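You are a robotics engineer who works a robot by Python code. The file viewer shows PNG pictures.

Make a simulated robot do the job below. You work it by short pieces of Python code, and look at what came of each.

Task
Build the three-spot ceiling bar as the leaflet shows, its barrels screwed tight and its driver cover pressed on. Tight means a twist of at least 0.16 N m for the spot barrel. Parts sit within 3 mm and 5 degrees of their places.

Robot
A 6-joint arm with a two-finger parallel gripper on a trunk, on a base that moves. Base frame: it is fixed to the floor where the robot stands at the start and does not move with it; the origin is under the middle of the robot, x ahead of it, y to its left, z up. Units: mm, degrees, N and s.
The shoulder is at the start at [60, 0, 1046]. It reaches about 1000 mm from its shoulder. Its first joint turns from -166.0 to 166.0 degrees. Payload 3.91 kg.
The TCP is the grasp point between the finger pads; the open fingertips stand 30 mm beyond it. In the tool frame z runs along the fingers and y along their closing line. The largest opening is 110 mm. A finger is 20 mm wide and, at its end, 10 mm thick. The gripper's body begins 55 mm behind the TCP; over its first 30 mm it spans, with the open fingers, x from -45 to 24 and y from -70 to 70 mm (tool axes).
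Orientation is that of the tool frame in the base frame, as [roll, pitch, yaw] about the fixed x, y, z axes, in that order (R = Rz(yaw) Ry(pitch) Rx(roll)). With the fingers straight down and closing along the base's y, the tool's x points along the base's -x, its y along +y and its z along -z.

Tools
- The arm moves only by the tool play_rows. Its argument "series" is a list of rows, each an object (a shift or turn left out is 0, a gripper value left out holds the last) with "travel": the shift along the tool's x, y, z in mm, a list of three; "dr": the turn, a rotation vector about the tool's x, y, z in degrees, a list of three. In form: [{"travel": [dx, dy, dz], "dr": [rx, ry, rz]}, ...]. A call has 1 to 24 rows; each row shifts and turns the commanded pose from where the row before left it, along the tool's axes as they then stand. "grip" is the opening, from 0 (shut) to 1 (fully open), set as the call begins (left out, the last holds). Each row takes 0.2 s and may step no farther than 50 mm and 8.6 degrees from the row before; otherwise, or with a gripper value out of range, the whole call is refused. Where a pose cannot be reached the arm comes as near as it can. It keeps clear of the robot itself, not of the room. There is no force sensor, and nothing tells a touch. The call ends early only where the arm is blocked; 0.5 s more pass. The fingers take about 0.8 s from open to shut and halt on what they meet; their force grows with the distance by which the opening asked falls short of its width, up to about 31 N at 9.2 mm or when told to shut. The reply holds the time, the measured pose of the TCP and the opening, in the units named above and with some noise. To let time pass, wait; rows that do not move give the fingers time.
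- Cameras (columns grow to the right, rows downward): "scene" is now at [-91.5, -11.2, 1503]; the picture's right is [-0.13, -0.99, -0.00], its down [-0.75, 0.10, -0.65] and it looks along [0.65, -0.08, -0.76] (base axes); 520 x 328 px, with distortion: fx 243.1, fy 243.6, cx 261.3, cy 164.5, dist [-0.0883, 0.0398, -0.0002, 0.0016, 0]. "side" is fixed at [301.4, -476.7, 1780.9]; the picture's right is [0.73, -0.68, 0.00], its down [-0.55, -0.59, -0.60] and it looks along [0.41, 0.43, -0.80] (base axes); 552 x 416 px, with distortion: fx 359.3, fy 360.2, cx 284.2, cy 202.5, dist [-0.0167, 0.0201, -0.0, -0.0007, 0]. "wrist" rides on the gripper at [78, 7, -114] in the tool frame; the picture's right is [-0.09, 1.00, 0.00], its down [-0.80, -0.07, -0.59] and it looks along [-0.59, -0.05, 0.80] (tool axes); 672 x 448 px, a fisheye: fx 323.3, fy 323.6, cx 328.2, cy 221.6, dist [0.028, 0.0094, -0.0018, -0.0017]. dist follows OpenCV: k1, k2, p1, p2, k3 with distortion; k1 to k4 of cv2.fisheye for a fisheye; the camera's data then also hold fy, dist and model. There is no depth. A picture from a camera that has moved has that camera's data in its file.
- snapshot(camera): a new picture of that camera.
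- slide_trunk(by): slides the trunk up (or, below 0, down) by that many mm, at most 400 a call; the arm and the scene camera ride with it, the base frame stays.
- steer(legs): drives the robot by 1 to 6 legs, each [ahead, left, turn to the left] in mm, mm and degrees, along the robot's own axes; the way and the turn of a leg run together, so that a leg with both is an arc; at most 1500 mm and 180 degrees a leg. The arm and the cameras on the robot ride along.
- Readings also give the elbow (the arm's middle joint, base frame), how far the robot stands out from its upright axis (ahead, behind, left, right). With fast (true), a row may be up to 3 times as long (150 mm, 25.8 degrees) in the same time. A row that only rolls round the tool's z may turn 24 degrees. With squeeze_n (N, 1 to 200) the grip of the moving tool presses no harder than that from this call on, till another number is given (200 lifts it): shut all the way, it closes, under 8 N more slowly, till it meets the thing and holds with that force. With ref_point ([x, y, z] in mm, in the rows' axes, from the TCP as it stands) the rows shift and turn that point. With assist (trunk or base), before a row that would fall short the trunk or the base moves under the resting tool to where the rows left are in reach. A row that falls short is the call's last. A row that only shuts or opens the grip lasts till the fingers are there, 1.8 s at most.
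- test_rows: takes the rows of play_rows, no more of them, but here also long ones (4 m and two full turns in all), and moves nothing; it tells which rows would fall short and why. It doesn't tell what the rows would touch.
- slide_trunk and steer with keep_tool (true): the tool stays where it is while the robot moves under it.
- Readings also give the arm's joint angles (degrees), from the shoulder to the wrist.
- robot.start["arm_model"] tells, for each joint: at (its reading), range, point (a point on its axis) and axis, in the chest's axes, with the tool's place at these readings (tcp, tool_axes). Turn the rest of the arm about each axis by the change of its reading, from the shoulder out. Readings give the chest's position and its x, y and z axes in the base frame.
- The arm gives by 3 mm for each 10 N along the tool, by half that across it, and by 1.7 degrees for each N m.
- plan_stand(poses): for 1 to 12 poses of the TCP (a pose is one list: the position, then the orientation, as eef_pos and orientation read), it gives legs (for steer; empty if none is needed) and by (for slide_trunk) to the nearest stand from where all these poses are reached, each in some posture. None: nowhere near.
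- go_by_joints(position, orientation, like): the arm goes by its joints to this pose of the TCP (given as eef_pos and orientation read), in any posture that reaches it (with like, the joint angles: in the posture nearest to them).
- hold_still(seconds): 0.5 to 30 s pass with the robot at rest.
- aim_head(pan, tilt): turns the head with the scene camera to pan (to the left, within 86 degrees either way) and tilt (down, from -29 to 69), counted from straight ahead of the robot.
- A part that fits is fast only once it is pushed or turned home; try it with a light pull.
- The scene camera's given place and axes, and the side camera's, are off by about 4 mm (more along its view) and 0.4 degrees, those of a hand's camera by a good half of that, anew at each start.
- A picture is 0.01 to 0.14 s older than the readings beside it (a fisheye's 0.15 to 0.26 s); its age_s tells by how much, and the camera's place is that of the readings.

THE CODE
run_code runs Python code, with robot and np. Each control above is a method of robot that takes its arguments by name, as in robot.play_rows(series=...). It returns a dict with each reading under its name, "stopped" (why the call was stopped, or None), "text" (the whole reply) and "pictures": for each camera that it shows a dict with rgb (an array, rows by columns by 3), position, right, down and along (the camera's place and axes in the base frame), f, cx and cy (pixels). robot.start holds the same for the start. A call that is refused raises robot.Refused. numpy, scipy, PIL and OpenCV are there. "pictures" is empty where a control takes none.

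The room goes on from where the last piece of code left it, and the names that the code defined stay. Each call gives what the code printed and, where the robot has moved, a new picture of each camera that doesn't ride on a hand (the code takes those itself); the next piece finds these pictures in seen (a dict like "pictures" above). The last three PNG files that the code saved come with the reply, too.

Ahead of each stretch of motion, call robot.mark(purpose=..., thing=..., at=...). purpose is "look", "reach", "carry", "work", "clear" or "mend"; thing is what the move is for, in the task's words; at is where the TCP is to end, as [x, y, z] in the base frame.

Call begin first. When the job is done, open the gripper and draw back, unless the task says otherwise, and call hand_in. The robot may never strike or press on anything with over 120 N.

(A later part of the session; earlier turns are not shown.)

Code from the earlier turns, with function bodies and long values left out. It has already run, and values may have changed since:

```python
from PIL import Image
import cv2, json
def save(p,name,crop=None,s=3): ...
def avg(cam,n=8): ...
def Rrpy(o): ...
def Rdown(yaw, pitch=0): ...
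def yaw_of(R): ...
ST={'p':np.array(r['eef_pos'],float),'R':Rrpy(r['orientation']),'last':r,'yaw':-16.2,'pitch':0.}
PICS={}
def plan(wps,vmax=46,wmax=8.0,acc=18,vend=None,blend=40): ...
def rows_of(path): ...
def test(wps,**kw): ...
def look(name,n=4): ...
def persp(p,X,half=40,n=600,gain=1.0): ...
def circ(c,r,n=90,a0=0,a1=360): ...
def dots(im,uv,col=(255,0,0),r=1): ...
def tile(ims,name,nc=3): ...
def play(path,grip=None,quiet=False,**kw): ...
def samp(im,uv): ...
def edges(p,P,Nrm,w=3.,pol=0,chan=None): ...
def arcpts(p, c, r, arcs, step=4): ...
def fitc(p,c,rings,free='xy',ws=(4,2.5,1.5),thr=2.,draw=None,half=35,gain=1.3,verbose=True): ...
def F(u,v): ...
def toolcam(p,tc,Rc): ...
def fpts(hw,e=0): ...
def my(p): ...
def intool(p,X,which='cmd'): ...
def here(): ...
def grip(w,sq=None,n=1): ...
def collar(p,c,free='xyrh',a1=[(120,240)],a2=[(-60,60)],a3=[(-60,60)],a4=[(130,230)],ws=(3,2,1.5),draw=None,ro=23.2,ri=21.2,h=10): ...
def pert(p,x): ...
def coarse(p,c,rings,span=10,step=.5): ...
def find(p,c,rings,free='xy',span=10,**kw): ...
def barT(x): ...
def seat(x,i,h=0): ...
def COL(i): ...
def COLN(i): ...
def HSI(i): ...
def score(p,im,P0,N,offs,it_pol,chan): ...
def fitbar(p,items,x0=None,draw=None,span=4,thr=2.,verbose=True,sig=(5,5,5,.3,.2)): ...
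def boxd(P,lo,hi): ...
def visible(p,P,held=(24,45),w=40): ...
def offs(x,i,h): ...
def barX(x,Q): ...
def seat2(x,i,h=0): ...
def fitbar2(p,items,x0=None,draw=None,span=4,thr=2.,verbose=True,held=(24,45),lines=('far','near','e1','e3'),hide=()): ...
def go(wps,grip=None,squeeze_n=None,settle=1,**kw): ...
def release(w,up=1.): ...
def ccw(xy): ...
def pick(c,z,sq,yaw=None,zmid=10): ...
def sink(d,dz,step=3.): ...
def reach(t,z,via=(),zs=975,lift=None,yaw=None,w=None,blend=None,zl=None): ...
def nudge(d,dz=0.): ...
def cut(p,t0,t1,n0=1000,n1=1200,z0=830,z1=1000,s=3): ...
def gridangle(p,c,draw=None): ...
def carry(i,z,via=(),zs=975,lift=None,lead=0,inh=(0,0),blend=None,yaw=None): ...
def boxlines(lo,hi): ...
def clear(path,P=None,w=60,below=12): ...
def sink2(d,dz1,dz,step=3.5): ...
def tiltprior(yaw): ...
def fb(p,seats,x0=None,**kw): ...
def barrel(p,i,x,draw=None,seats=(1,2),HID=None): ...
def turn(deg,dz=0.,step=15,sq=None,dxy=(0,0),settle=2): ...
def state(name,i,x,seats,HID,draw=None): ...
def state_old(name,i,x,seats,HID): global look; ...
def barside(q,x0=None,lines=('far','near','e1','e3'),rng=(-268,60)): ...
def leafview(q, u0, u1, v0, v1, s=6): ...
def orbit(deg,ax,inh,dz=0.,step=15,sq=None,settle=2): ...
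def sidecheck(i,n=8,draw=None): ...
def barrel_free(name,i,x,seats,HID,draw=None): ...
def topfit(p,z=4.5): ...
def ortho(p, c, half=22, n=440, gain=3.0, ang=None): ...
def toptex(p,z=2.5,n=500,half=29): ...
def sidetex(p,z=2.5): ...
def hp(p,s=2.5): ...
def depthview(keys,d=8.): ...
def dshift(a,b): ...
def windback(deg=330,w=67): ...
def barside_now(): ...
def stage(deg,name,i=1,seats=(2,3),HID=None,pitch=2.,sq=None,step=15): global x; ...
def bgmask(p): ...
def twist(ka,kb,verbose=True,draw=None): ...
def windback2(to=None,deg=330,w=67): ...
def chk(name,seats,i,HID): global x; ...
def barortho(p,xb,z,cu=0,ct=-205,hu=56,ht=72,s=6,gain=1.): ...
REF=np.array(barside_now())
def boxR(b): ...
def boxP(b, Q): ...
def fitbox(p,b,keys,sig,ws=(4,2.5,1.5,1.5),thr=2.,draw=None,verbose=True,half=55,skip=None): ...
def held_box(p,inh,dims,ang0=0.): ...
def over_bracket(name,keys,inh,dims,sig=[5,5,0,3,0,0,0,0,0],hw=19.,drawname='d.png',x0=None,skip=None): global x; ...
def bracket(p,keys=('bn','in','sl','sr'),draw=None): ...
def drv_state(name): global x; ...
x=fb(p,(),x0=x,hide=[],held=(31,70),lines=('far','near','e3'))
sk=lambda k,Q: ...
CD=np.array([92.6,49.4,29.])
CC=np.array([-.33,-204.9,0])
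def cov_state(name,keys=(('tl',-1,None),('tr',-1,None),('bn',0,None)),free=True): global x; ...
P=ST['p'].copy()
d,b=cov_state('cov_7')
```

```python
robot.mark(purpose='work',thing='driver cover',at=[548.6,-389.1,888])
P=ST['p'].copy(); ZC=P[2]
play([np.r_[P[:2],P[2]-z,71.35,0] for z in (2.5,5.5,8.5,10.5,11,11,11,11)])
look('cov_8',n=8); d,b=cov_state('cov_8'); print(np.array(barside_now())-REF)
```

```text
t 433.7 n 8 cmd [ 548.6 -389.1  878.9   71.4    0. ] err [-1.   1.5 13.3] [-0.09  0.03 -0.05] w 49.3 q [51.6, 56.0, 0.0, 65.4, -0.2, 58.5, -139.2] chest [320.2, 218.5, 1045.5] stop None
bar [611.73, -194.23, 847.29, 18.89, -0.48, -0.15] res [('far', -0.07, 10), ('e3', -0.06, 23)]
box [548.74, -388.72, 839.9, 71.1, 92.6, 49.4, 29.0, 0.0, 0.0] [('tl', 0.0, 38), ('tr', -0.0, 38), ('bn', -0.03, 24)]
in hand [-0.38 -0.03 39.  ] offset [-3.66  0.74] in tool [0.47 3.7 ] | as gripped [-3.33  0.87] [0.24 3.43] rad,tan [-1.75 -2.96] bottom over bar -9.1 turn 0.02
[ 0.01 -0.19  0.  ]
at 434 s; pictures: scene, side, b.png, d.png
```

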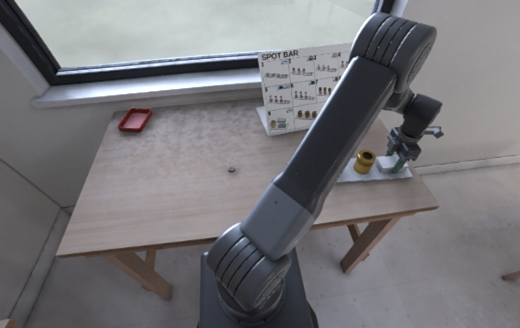

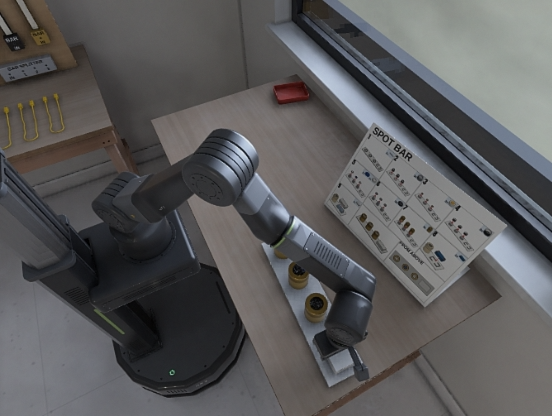

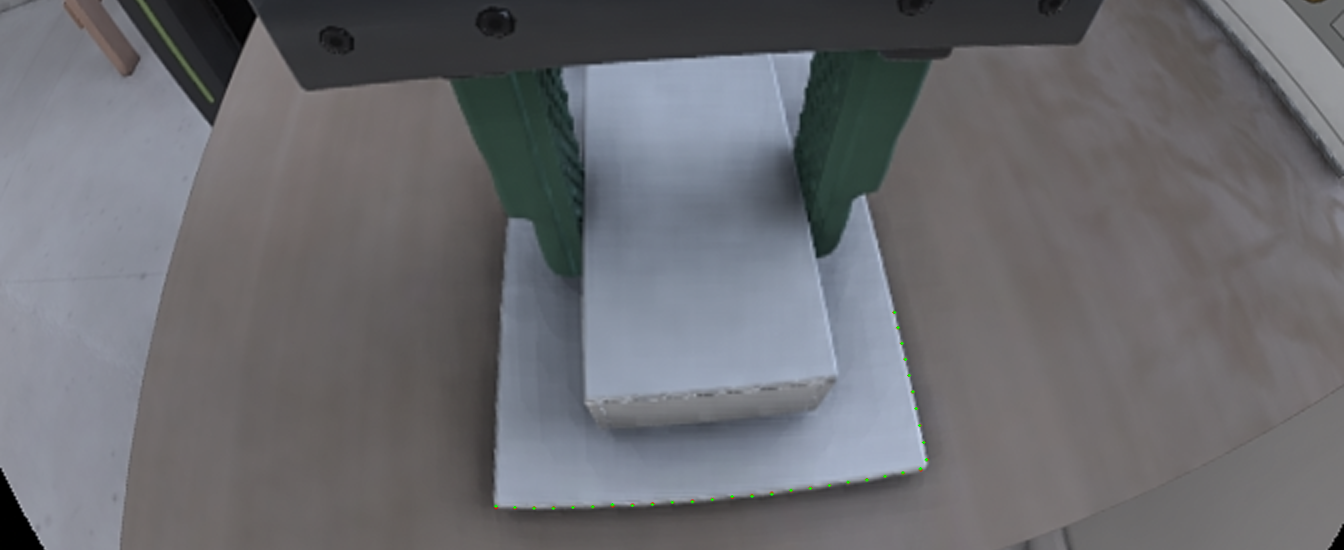

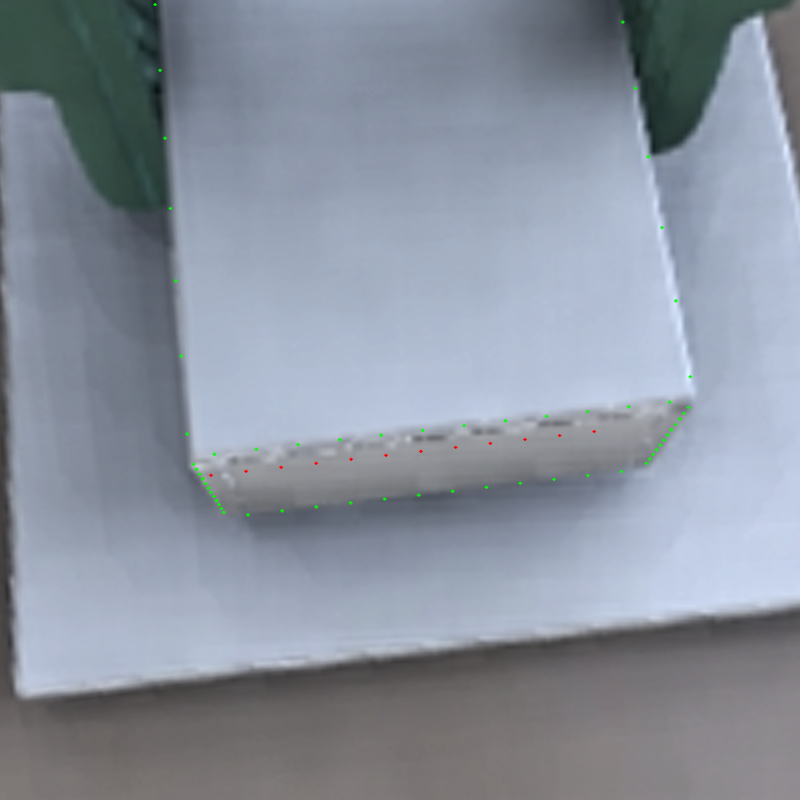

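```python
def cov_h(name,guess):
    global x
    p=my(PICS[name]); x=np.r_[614.9,-195.,p['cmd'][0][2]-39-guess-1.8,18.88,0,0]
    return cov_state(name)
cov_h('cov_7',.6); cov_h('cov_8',-.8)
play([np.r_[P[:2],ZC+z,71.35,0] for z in (-7.5,-3.5,-.5,1,1.6,1.6,1.6,1.6)])
look('cov_9',n=8); d,b=cov_h('cov_9',0); print(np.array(barside_now())-REF)
```

```text
bar [614.99, -194.96, 848.44, 18.88, -0.51, -0.15] res [('far', -0.02, 11), ('near', 0.01, 12), ('e3', -0.03, 24)]
box [548.74, -388.76, 850.9, 71.08, 92.6, 49.4, 29.0, 0.0, 0.0] [('tl', -0.01, 38), ('tr', 0.01, 38), ('bn', -0.09, 23)]
in hand [-0.34 -0.04 39.  ] offset [-0.38  0.05] in tool [0.08 0.38] | as gripped [-0.05  0.14] [-0.11  0.09] rad,tan [-0.14 -0.01] bottom over bar 0.63 turn 0.04
bar [615.16, -194.49, 838.38, 18.87, -0.5, -0.16] res [('far', -0.01, 11), ('near', -0.06, 12), ('e3', -0.05, 24)]
box [548.74, -388.72, 839.9, 71.1, 92.6, 49.4, 29.0, 0.0, 0.0] [('tl', 0.0, 38), ('tr', -0.0, 38), ('bn', -0.03, 24)]
in hand [-0.38 -0.03 39.  ] offset [-0.17  0.46] in tool [-0.38  0.31] | as gripped [0.16 0.59] [-0.61  0.03] rad,tan [-0.52  0.32] bottom over bar -0.28 turn 0.03
t 435.4 n 8 cmd [ 548.6 -389.1  891.5   71.4    0. ] err [-1.   1.5  0.8] [-0.06  0.13 -0.05] w 49.3 q [51.6, 55.6, 0.0, 65.9, -0.2, 58.3, -139.1] chest [320.9, 216.3, 1045.6] stop None
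bar [615.36, -194.62, 851.05, 18.92, -0.49, -0.16] res [('far', 0.02, 11), ('near', -0.06, 12), ('e3', -0.0, 24)]
box [548.74, -388.74, 852.5, 71.08, 92.6, 49.4, 29.0, 0.0, 0.0] [('tl', 0.01, 38), ('tr', -0.01, 38), ('bn', 0.01, 21)]
in hand [-0.36 -0.03 39.  ] offset [-0.14  0.4 ] in tool [-0.34  0.26] | as gripped [0.19 0.52] [-0.55 -0.02] rad,tan [-0.44  0.33] bottom over bar -0.29 turn -0.01
[ 0.07 -0.18  0.01]
at 435 s; pictures: scene, side, b.png, d.png
```

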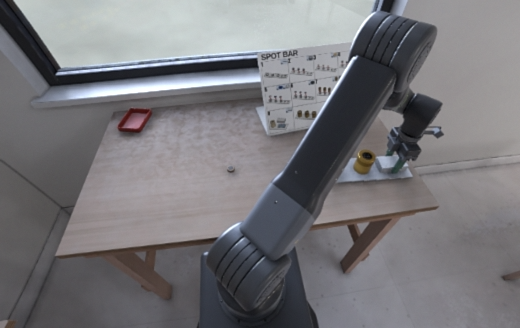

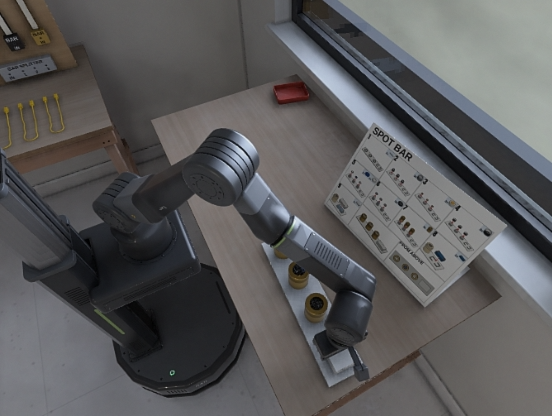

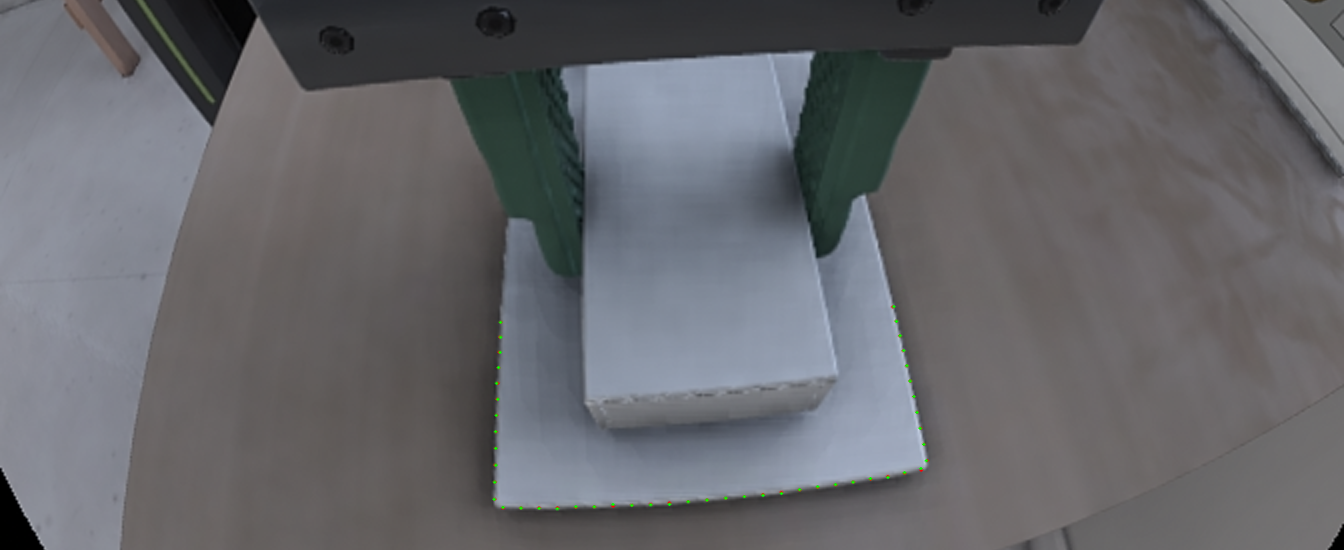

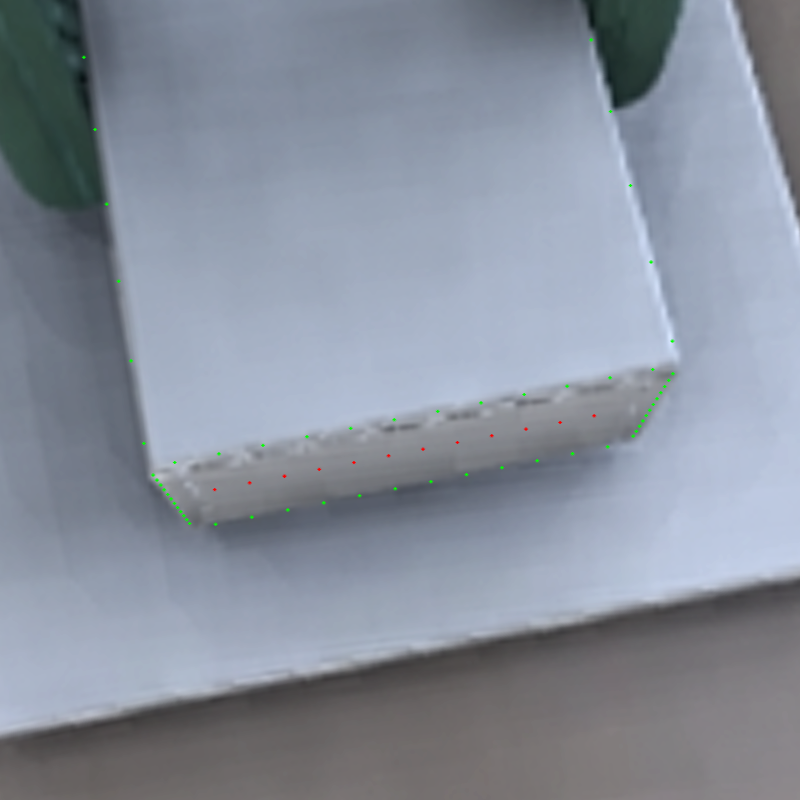

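```python
play([np.r_[P[:2],ZC+z,71.35,0] for z in (2.5,3.2,3.2,3.2)])
look('cov_10',n=8); d,b=cov_h('cov_10',0); print(np.array(barside_now())-REF)
```

```text
t 436.3 n 4 cmd [ 548.6 -389.1  893.1   71.4    0. ] err [0.5 1.7 1.8] [0.1  0.28 0.15] w 49.3 q [51.5, 55.5, 0.0, 65.6, -0.2, 59.0, -139.0] chest [320.9, 216.7, 1045.7] stop None
bar [614.53, -194.82, 848.63, 18.8, -0.48, -0.15] res [('far', -0.03, 11), ('near', -0.0, 12), ('e3', 0.01, 24)]
box [548.74, -388.77, 854.1, 71.08, 92.6, 49.4, 29.0, 0.0, 0.0] [('tl', -0.0, 38), ('tr', 0.0, 38), ('bn', 0.02, 24)]
in hand [-0.33 -0.04 39.  ] offset [-0.55  0.1 ] in tool [0.08 0.55] | as gripped [-0.22  0.17] [-0.09  0.26] rad,tan [-0.23 -0.16] bottom over bar 3.77 turn 0.12
[ 0.01 -0.02 -0.05]
at 436 s; pictures: scene, side, b.png, d.png
```

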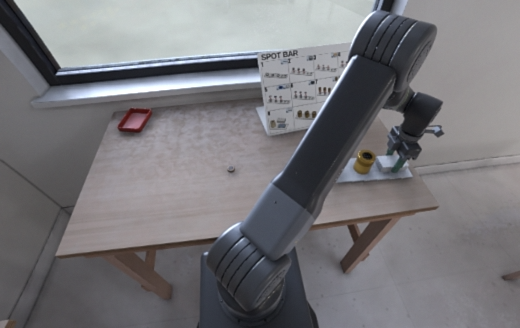

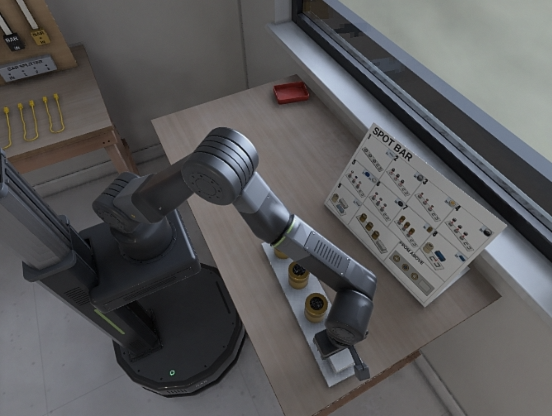

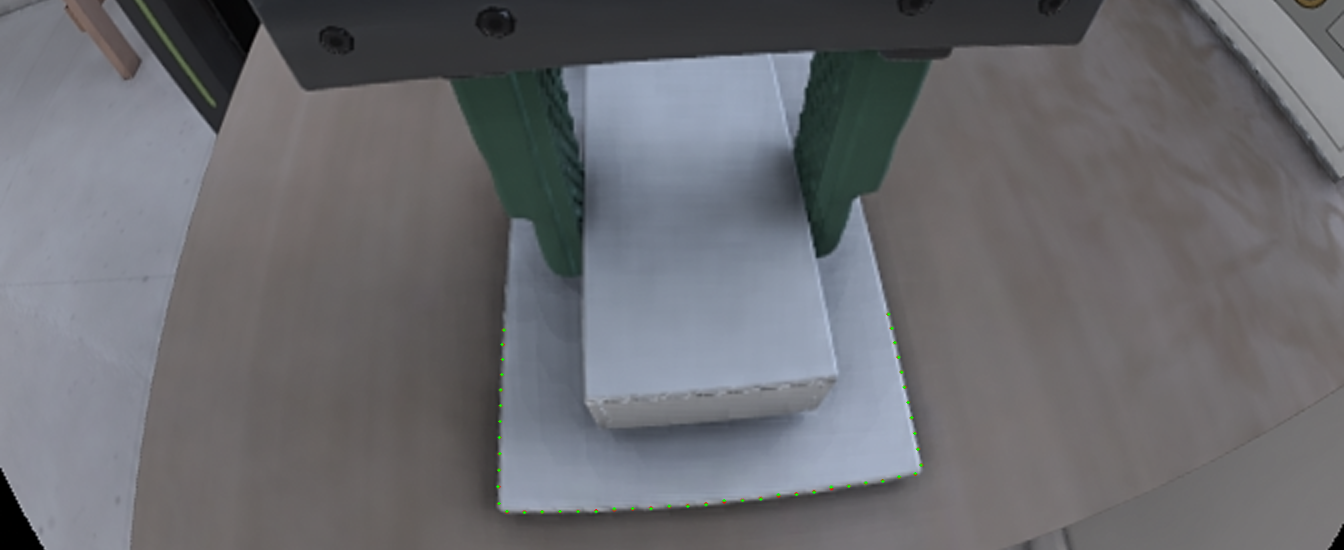

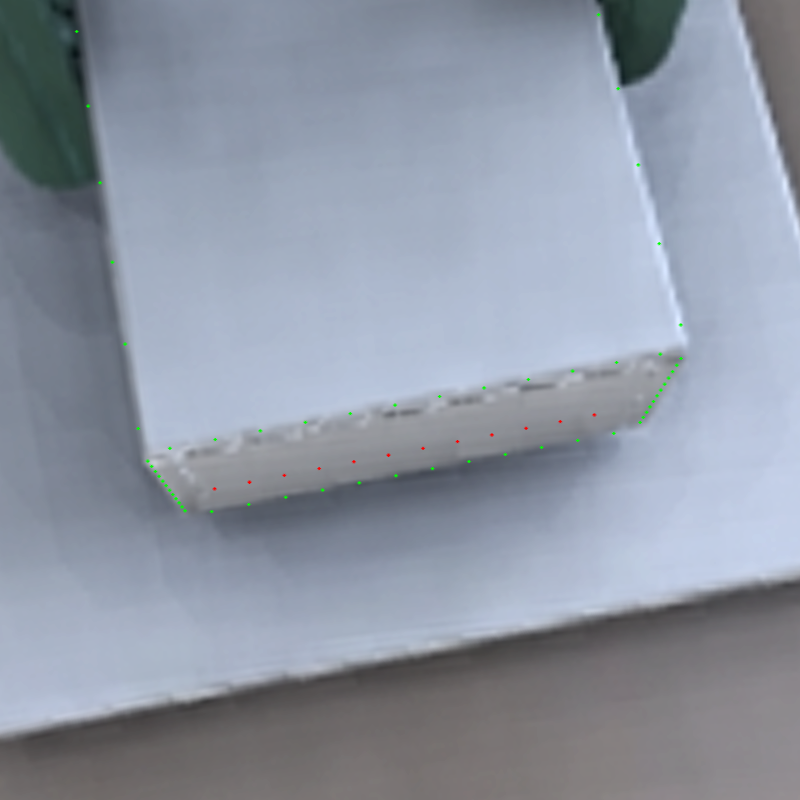

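```python
robot.mark(purpose='mend',thing='driver cover',at=[548.6,-389.1,888])
play([np.r_[P[:2],z,71.35,0] for z in (896,901,905,906,905,902.5,900.3,899.5,899.5,899.5)])
look('cov_11',n=8); d,b=cov_h('cov_11',9.3)
```

```text
t 438.4 n 10 cmd [ 548.6 -389.1  899.5   71.4    0. ] err [-0.1  2.   3.9] [0.22 0.35 0.15] w 49.3 q [51.5, 55.0, 0.0, 65.3, -0.2, 59.9, -139.1] chest [320.9, 216.8, 1045.6] stop None
bar [614.38, -194.85, 849.02, 18.84, -0.49, -0.15] res [('far', -0.0, 11), ('near', 0.01, 13), ('e3', 0.01, 24)]
box [548.75, -388.79, 860.5, 71.05, 92.6, 49.4, 29.0, 0.0, 0.0] [('tl', 0.09, 38), ('tr', 0.01, 38), ('bn', 0.01, 24)]
in hand [-0.32 -0.07 39.  ] offset [-0.86  0.13] in tool [0.15 0.86] | as gripped [-0.52  0.2 ] [-0.02  0.55] rad,tan [-0.33 -0.44] bottom over bar 9.71 turn 0.1
at 438 s; pictures: scene, side, b.png, d.png
```

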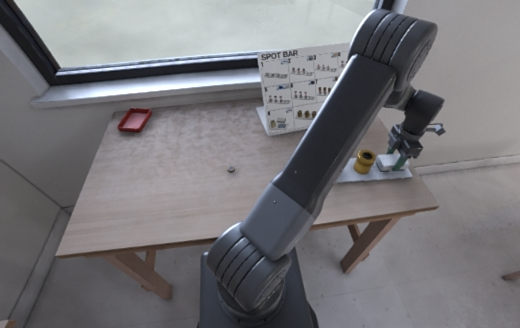

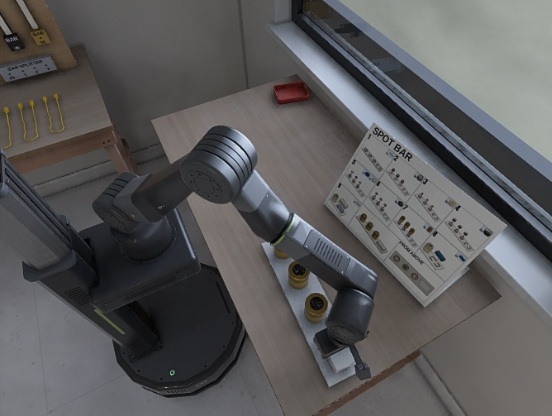

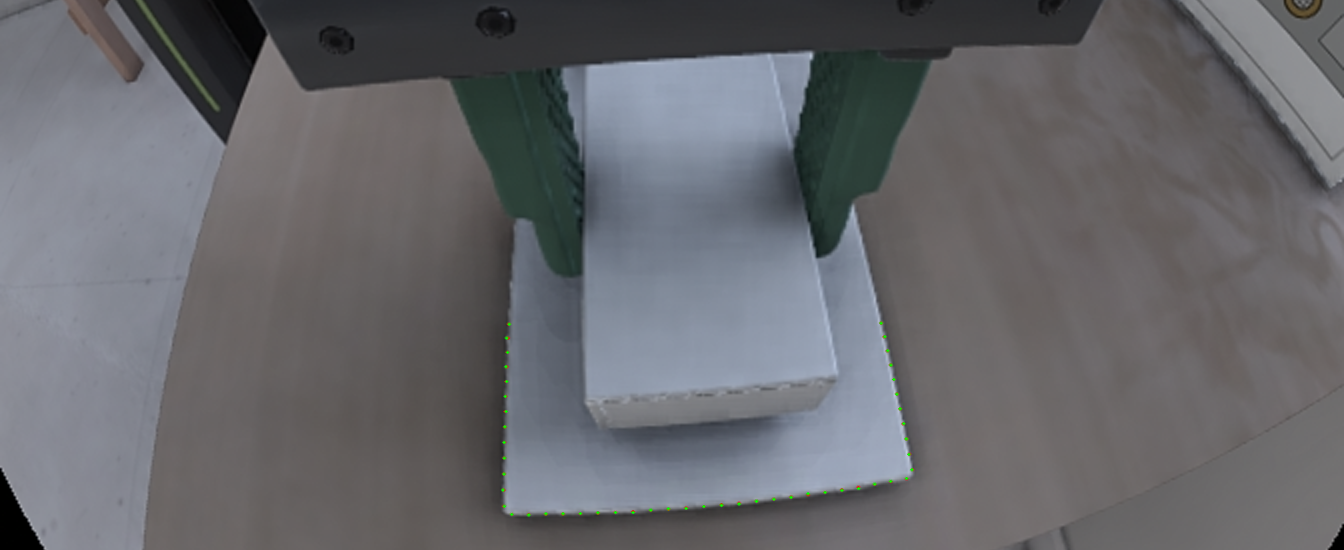

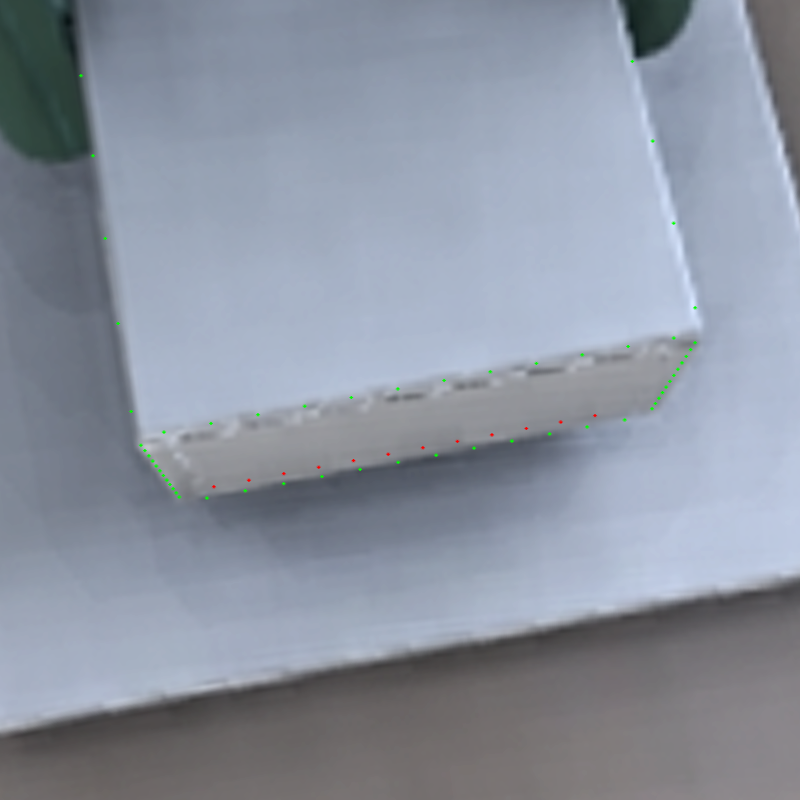

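```python
P=ST['p'].copy(); d=-.3*np.array([.961,.276])-.05*np.array([.276,-.961]); Q=P[:2]+d
play([np.r_[Q,z,71.35,0] for z in (898.9,897.4,895,892.5,890.6,889.9,889.9,889.9)])
look('cov_12',n=8); d,b=cov_h('cov_12',.6)
hh=b[2]-barX(x,CC)[2]; assert hh<3,hh
robot.mark(purpose='work',thing='driver cover',at=[Q[0],Q[1],889])
play([np.r_[Q,z,71.35,0] for z in (887,883.5,880,877,875.5,875.5,875.5,875.5)])
look('cov_13',n=8); cov_h('cov_13',-.3)
play([np.r_[Q,z,71.35,0] for z in (879,883.5,887.5,889.8,890.5,890.5,890.5,890.5)])
look('cov_14',n=8); cov_h('cov_14',0); print(np.array(barside_now())-REF)
```

```text
t 440.1 n 8 cmd [ 548.3 -389.1  889.9   71.4    0. ] err [1.2 0.9 3.5] [0.1  0.28 0.15] w 49.3 q [51.6, 55.7, 0.0, 65.7, -0.2, 58.7, -139.1] chest [320.4, 217.0, 1045.3] stop None
bar [614.93, -195.1, 848.56, 18.94, -0.5, -0.15] res [('far', -0.0, 11), ('near', 0.04, 12), ('e3', -0.05, 24)]
box [548.44, -388.78, 850.9, 71.08, 92.6, 49.4, 29.0, 0.0, 0.0] [('tl', 0.0, 38), ('tr', -0.0, 38), ('bn', 0.01, 23)]
in hand [-0.35 -0.04 39.  ] offset [-0.32 -0.01] in tool [0.11 0.3 ] | as gripped [0.01 0.09] [-0.09  0.02] rad,tan [-0.09  0.03] bottom over bar 0.57 turn -0.02
t 441.8 n 8 cmd [ 548.3 -389.1  875.5   71.4    0. ] err [-0.4  1.4 14.3] [-0.06  0.13  0.15] w 49.4 q [51.7, 56.3, 0.0, 65.3, -0.2, 58.2, -139.2] chest [321.6, 218.6, 1044.8] stop None
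bar [615.06, -194.31, 837.59, 18.91, -0.46, -0.15] res [('far', 0.01, 11), ('near', 0.1, 12), ('e3', -0.02, 24)]
box [548.54, -387.97, 836.5, 70.81, 92.6, 49.4, 29.0, 0.0, 0.0] [('tl', -0.18, 38), ('tr', -1.27, 12), ('bn', -0.0, 21)]
in hand [-1.15  0.12 39.  ] offset [-0.2  -0.06] in tool [0.13 0.17] | as gripped [0.23 0.85] [-0.88  0.06] rad,tan [-0.75  0.45] bottom over bar -2.72 turn 0.28
t 443.5 n 8 cmd [ 548.3 -389.1  890.5   71.4    0. ] err [-0.4  1.4 -0.9] [-0.06  0.13  0.05] w 49.7 q [51.6, 55.8, 0.0, 66.1, -0.2, 57.8, -139.1] chest [321.6, 215.8, 1045.8] stop None
bar [614.87, -194.24, 852.89, 18.86, -0.47, -0.15] res [('far', 0.09, 11), ('near', -0.07, 12), ('e3', 0.0, 24)]
box [547.73, -389.77, 851.5, 70.81, 92.6, 49.4, 29.0, 0.0, 0.0] [('tl', 0.04, 37), ('bn', 0.06, 19)]
in hand [ 0.81  0.31 39.  ] offset [0.58 1.75] in tool [-1.84  0.01] | as gripped [0.2  0.86] [-0.88  0.08] rad,tan [-0.77  0.43] bottom over bar -3.08 turn 0.33
[ 0.1  -0.17 -0.01]
at 444 s; pictures: scene, side, b.png, d.png
```

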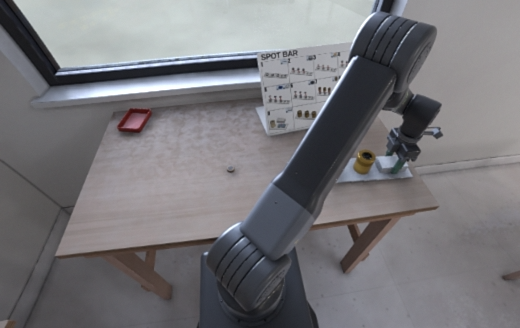

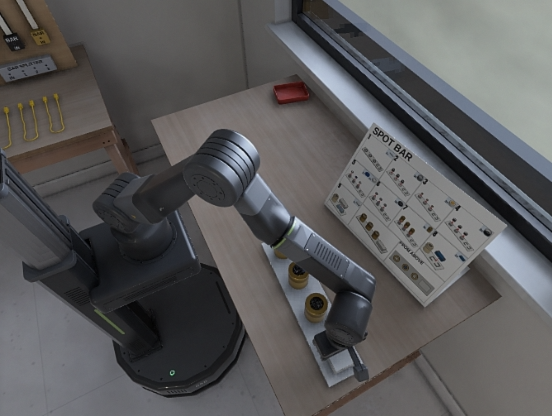

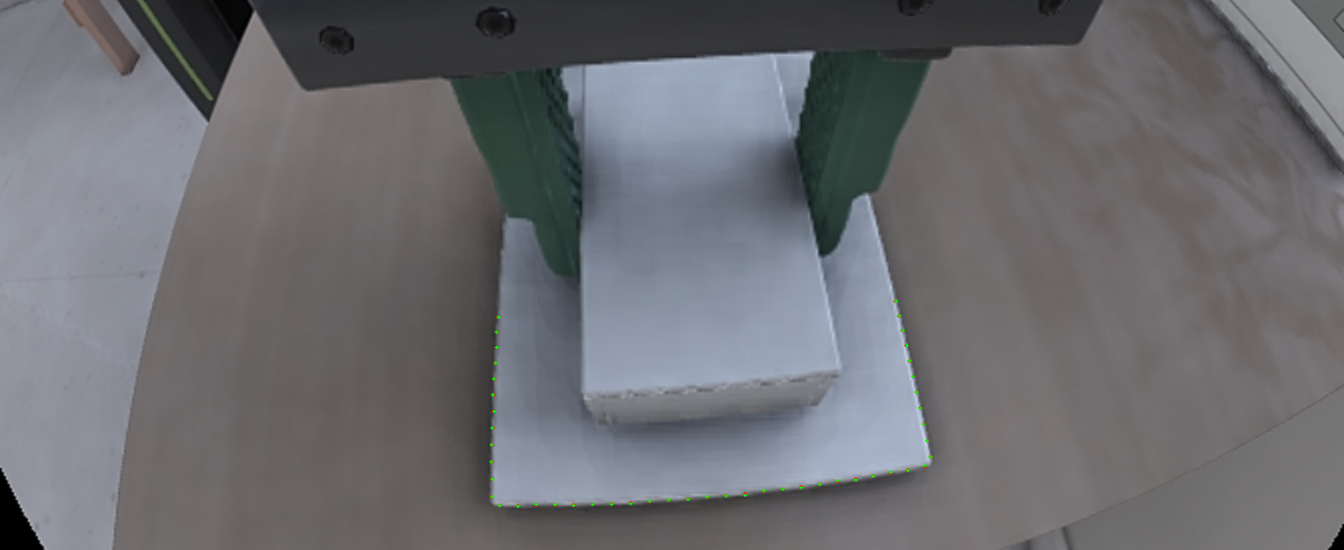

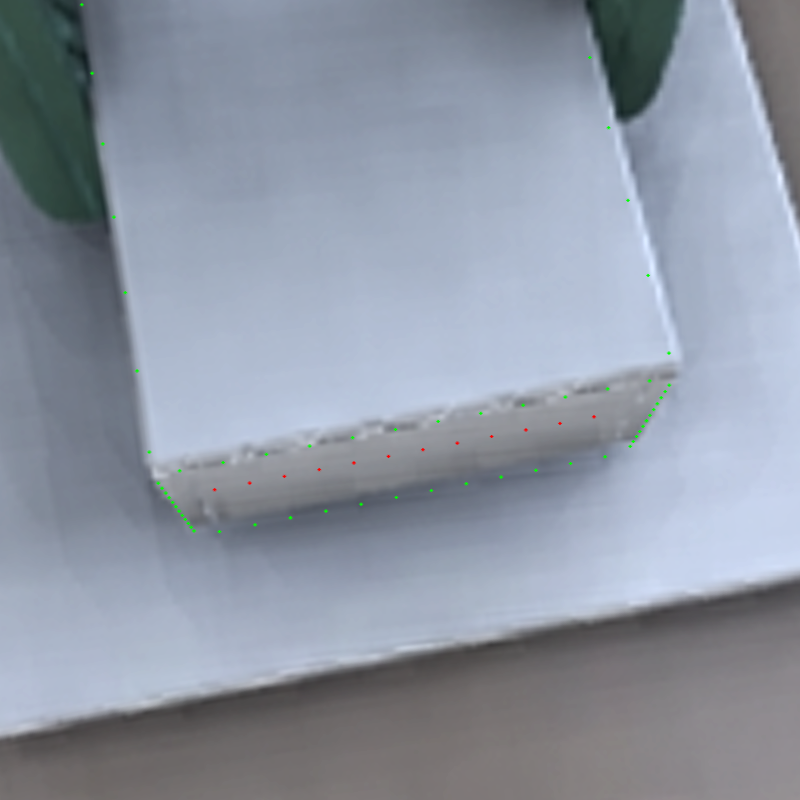

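```python
play([np.r_[Q,z,71.35,0] for z in (889.2,888.6,888.6)])
robot.hold_still(seconds=2)
look('cov_15',n=8)
def cov_top(name,bz):
    global x
    p=my(PICS[name]); x=fb(p,(),x0=np.r_[614.9,-194.5,bz,18.88,0,0],hide=[],held=(50,70),lines=('far','near','e3'),verbose=False)
    c=barX(x,CC); b=np.r_[c[:2],c[2]-.3,90-x[3],CD,0,0]
    b=fitbox(p,b,[('tl',-1,None),('tr',-1,None),('bn',0,None)],[2,2,3,1,0,0,0,0,0],ws=(2,1.5),skip=sk,verbose=False)
    print(name,'bar z',x[2].round(2),'cover over bar',(b[2]-c[2]).round(2),'in hand',intool(p,b[:3]).round(2),'offset',(c-b[:3])[:2].round(2),'turn',(90-x[3]-b[3]).round(2))
for nm,bz in (('cov_7',848.4),('cov_8',838.4),('cov_9',851),('cov_12',848.5),('cov_13',837.6),('cov_14',852.9),('cov_15',851)): cov_top(nm,bz)
cr=lambda k:cv2.resize(PICS[k]['rgb'][::-1,::-1][300:420,235:475],None,fx=4,fy=4,interpolation=cv2.INTER_CUBIC)
Image.fromarray(np.vstack([np.hstack([cr('cov_7'),cr('cov_9')]),np.hstack([cr('cov_14'),cr('cov_15')])])).save('d.png')
```

```text
t 444.2 n 3 cmd [ 548.3 -389.1  888.6   71.4    0. ] err [-0.4  1.4  1. ] [-0.06  0.13  0.05] w 49.7 q [51.6, 55.8, 0.0, 66.0, -0.2, 57.9, -139.1] chest [321.6, 216.1, 1045.9] stop None
cov_7 bar z 848.43 cover over bar 0.68 in hand [-0.32 -0.04 38.95] offset [-0.37  0.07] turn 0.05
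cov_8 bar z 838.34 cover over bar -0.14 in hand [-0.35 -0.02 38.9 ] offset [-0.16  0.49] turn 0.04
cov_9 bar z 851.04 cover over bar -0.17 in hand [-0.33 -0.02 38.89] offset [-0.11  0.43] turn 0.02
cov_12 bar z 848.58 cover over bar 0.64 in hand [-0.33 -0.03 38.92] offset [-0.31  0.01] turn -0.01
cov_13 bar z 837.61 cover over bar -0.33 in hand [-0.74 -0.03 36.62] offset [-0.21  0.38] turn -0.06
cov_14 bar z 852.95 cover over bar -0.26 in hand [-0.74 -0.02 36.16] offset [-0.23  0.38] turn 0.04
cov_15 bar z 851.12 cover over bar -0.27 in hand [-0.7  -0.01 36.12] offset [-0.22  0.43] turn 0.04
at 446 s; pictures: scene, side, d.png
```

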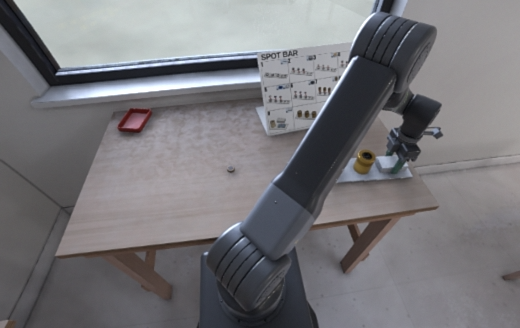

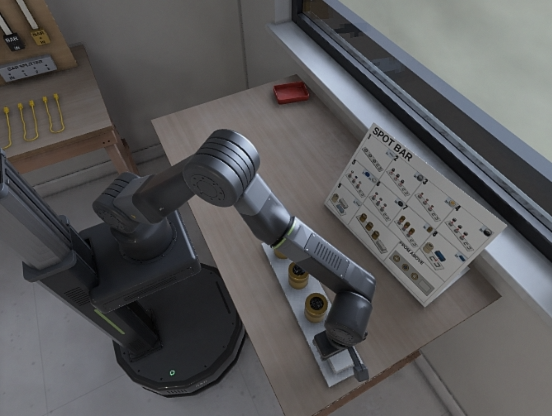

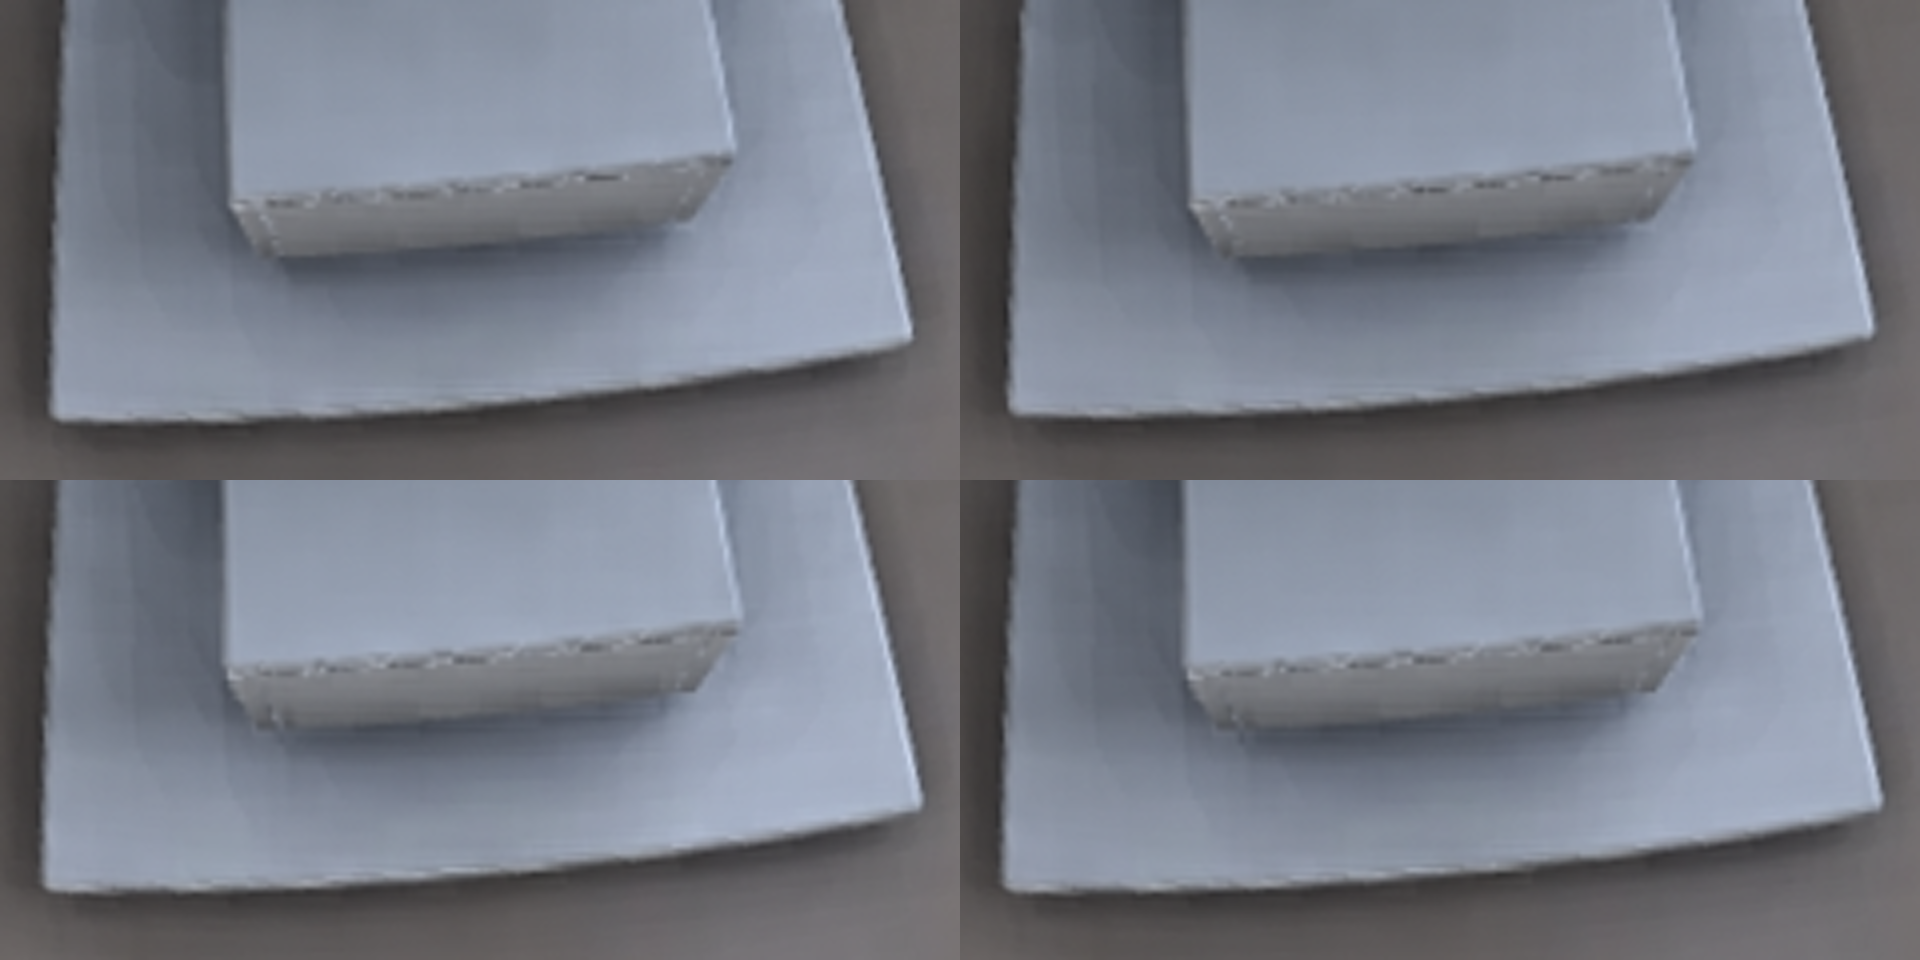

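```python
robot.mark(purpose='clear',thing='driver cover',at=[Q[0],Q[1],1030])
play([here()],grip=80)
go([(Q[0],Q[1],1030,71.35,0)],settle=2)
p=my(look('end',n=8)); save(p['rgb'][::-1,::-1],'w.png',s=2)
print(ST['last']['text']); print(np.array(barside_now()))
s_=avg('side',8); c_=avg('scene',8)
a=cv2.resize(s_['rgb'][200:400,220:420],None,fx=4,fy=4,interpolation=cv2.INTER_CUBIC); b=cv2.resize(c_['rgb'][100:233,280:413],(800,800),interpolation=cv2.INTER_CUBIC)
Image.fromarray(np.clip(np.hstack([a*1.4,b]),0,255).astype(np.uint8)).save('d.png')
```

```text
t 447.4 n 1 cmd [ 548.3 -389.1  888.6   71.4    0. ] err [-0.9  2.6  3.3] [0.06 0.19 0.05] w 80.3 q [51.6, 55.8, 0.0, 65.9, -0.2, 58.2, -139.2] chest [322.2, 217.0, 1045.9] stop None
t 449.0 n 7 cmd [ 548.3 -389.1 1030.    71.4    0. ] err [0.4 0.8 2.7] [0.06 0.19 0.05] w 80.3 q [51.5, 45.9, 0.0, 59.2, -0.2, 74.8, -139.1] chest [322.1, 217.1, 1045.8] stop None
clock: 449.0
eef_pos: [548.7, -388.3, 1032.7]
orientation: [179.8, 0.0, -108.6]
gripper_width: 80.3
joint angles: [51.5, 45.9, 0.0, 59.2, -0.2, 74.8, -139.1]
elbow: [483.9, -50.7, 1379.7]
joints allow a turn about the tool's z of: [310.0, -30.0]
trunk travel left (down, up): [-461.0, 79.0]
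robot x, y, heading: [319.7, 216.6, -16.6]
stands out: [492.0, 280.0, 280.0, 622.0]
chest position: [322.1, 217.1, 1045.8]
chest axes: [[0.9603, -0.2791, -0.0007], [0.2791, 0.9603, 0.0017], [0.0002, -0.0019, 1.0]]
head pan, tilt: [-7.2, 49.3]
[ 614.12 -195.97   18.75]
at 449 s; pictures: scene, side, w.png, d.png
```

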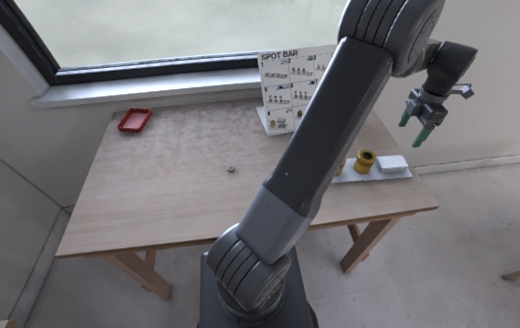

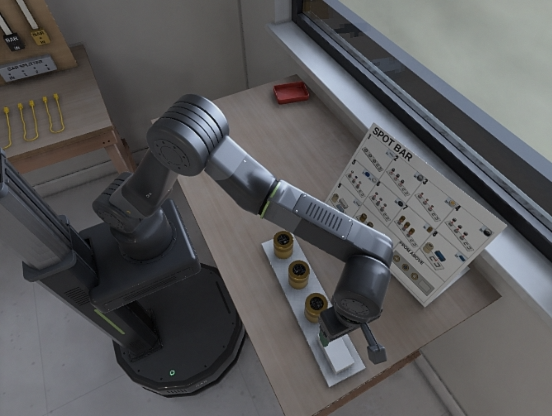

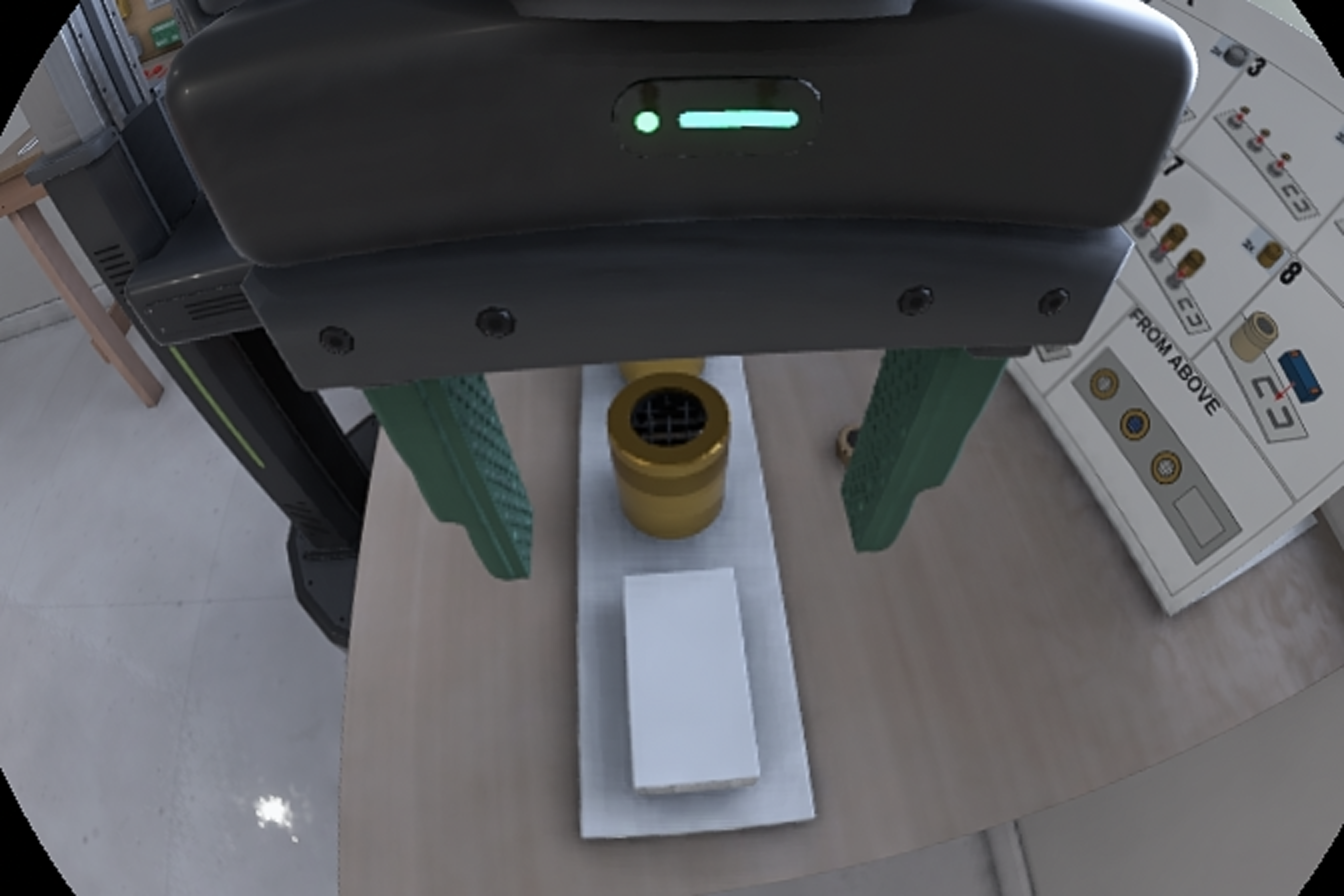

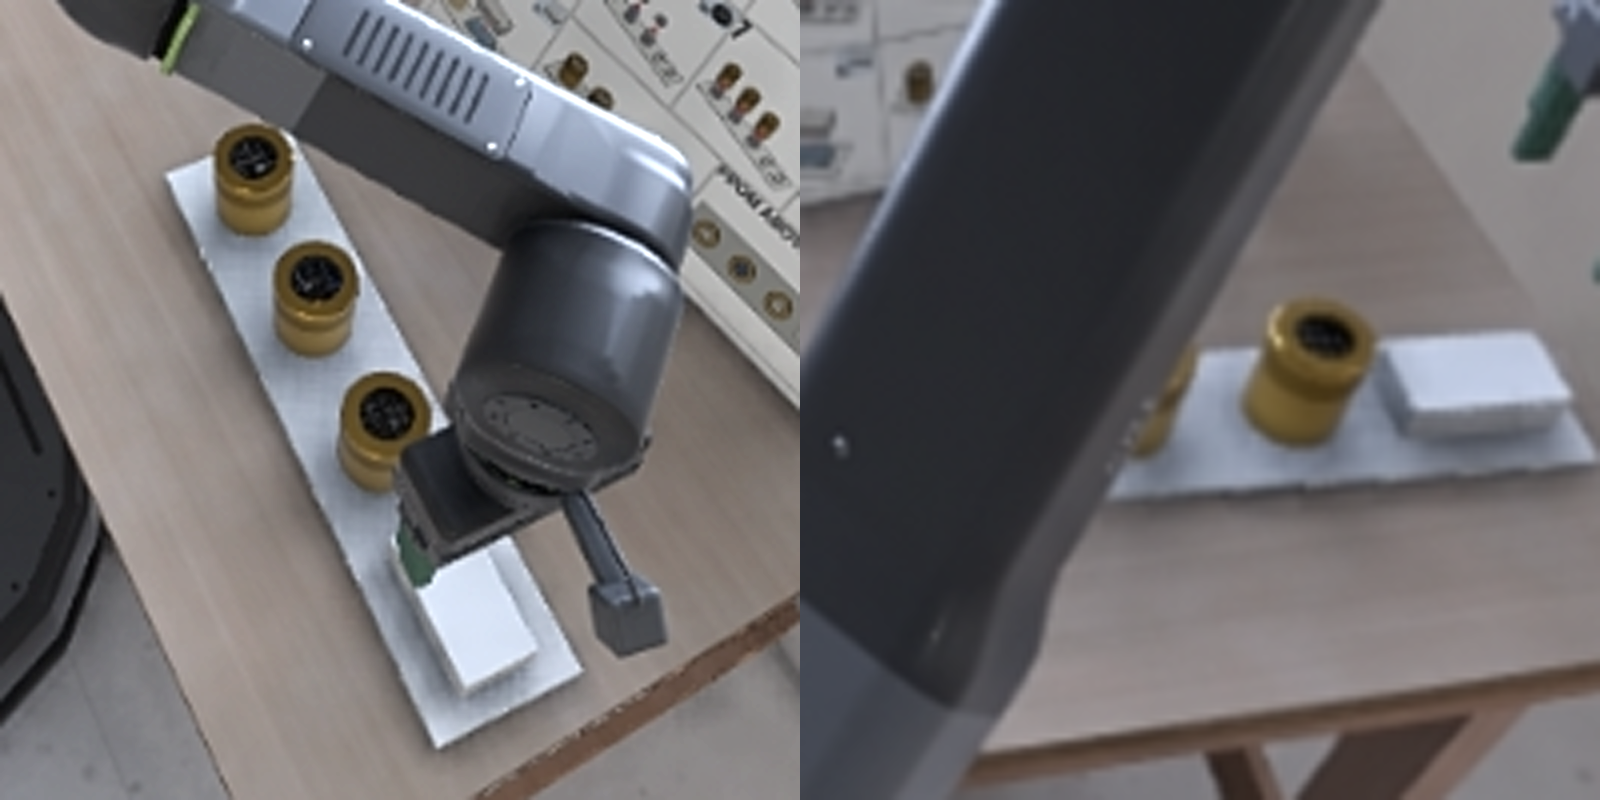

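```python
p=my(PICS['end']); x=fb(p,(),x0=np.r_[614.9,-194.5,849,18.88,0,0],hide=[(3,68,31)],held=(50,70),lines=('far','near','e3'))
c=barX(x,CC); D=[]
b=fitbox(p,np.r_[c,90-x[3],CD,0,0],[('tl',-1,None),('tr',-1,None),('tf',-1,None),('bn',0,None)],[2,2,3,1,0,0,0,0,0],ws=(2,1.5),draw=D,half=65)
print('cover over bar',(b[2]-c[2]).round(2),'offset',(c-b[:3])[:2].round(2),'turn',(90-x[3]-b[3]).round(2))
for i in (1,2,3): sidecheck(i)
print(np.linalg.norm(s_['position']-robot.start['pictures']['side']['position']))
Image.fromarray(np.hstack([robot.start['pictures']['side']['rgb'],s_['rgb'].astype(np.uint8)])).resize((1656,624)).save('e.png'); Image.fromarray(D[0]).save('d.png')
```

```text
bar [614.45, -194.34, 848.86, 18.9, -0.52, -0.15] res [('far', -0.01, 11), ('near', 0.01, 13), ('e3', -0.0, 24)]
box [547.73, -388.82, 852.18, 71.2, 92.6, 49.4, 29.0, 0.0, 0.0] [('tl', -0.0, 48), ('tr', 0.04, 48), ('tf', -0.03, 24), ('bn', -0.04, 24)]
cover over bar 1.45 offset [0.02 0.76] turn -0.11
side: bar [ 614.11 -195.97   18.75] lower edge [np.float64(2.94)]
side: bar [ 614.12 -195.96   18.75] lower edge [np.float64(2.9)]
side: bar [ 614.11 -195.97   18.74] lower edge [np.float64(2.3)]
2.4116620165382783e-13
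at 449 s; pictures: e.png, d.png
```

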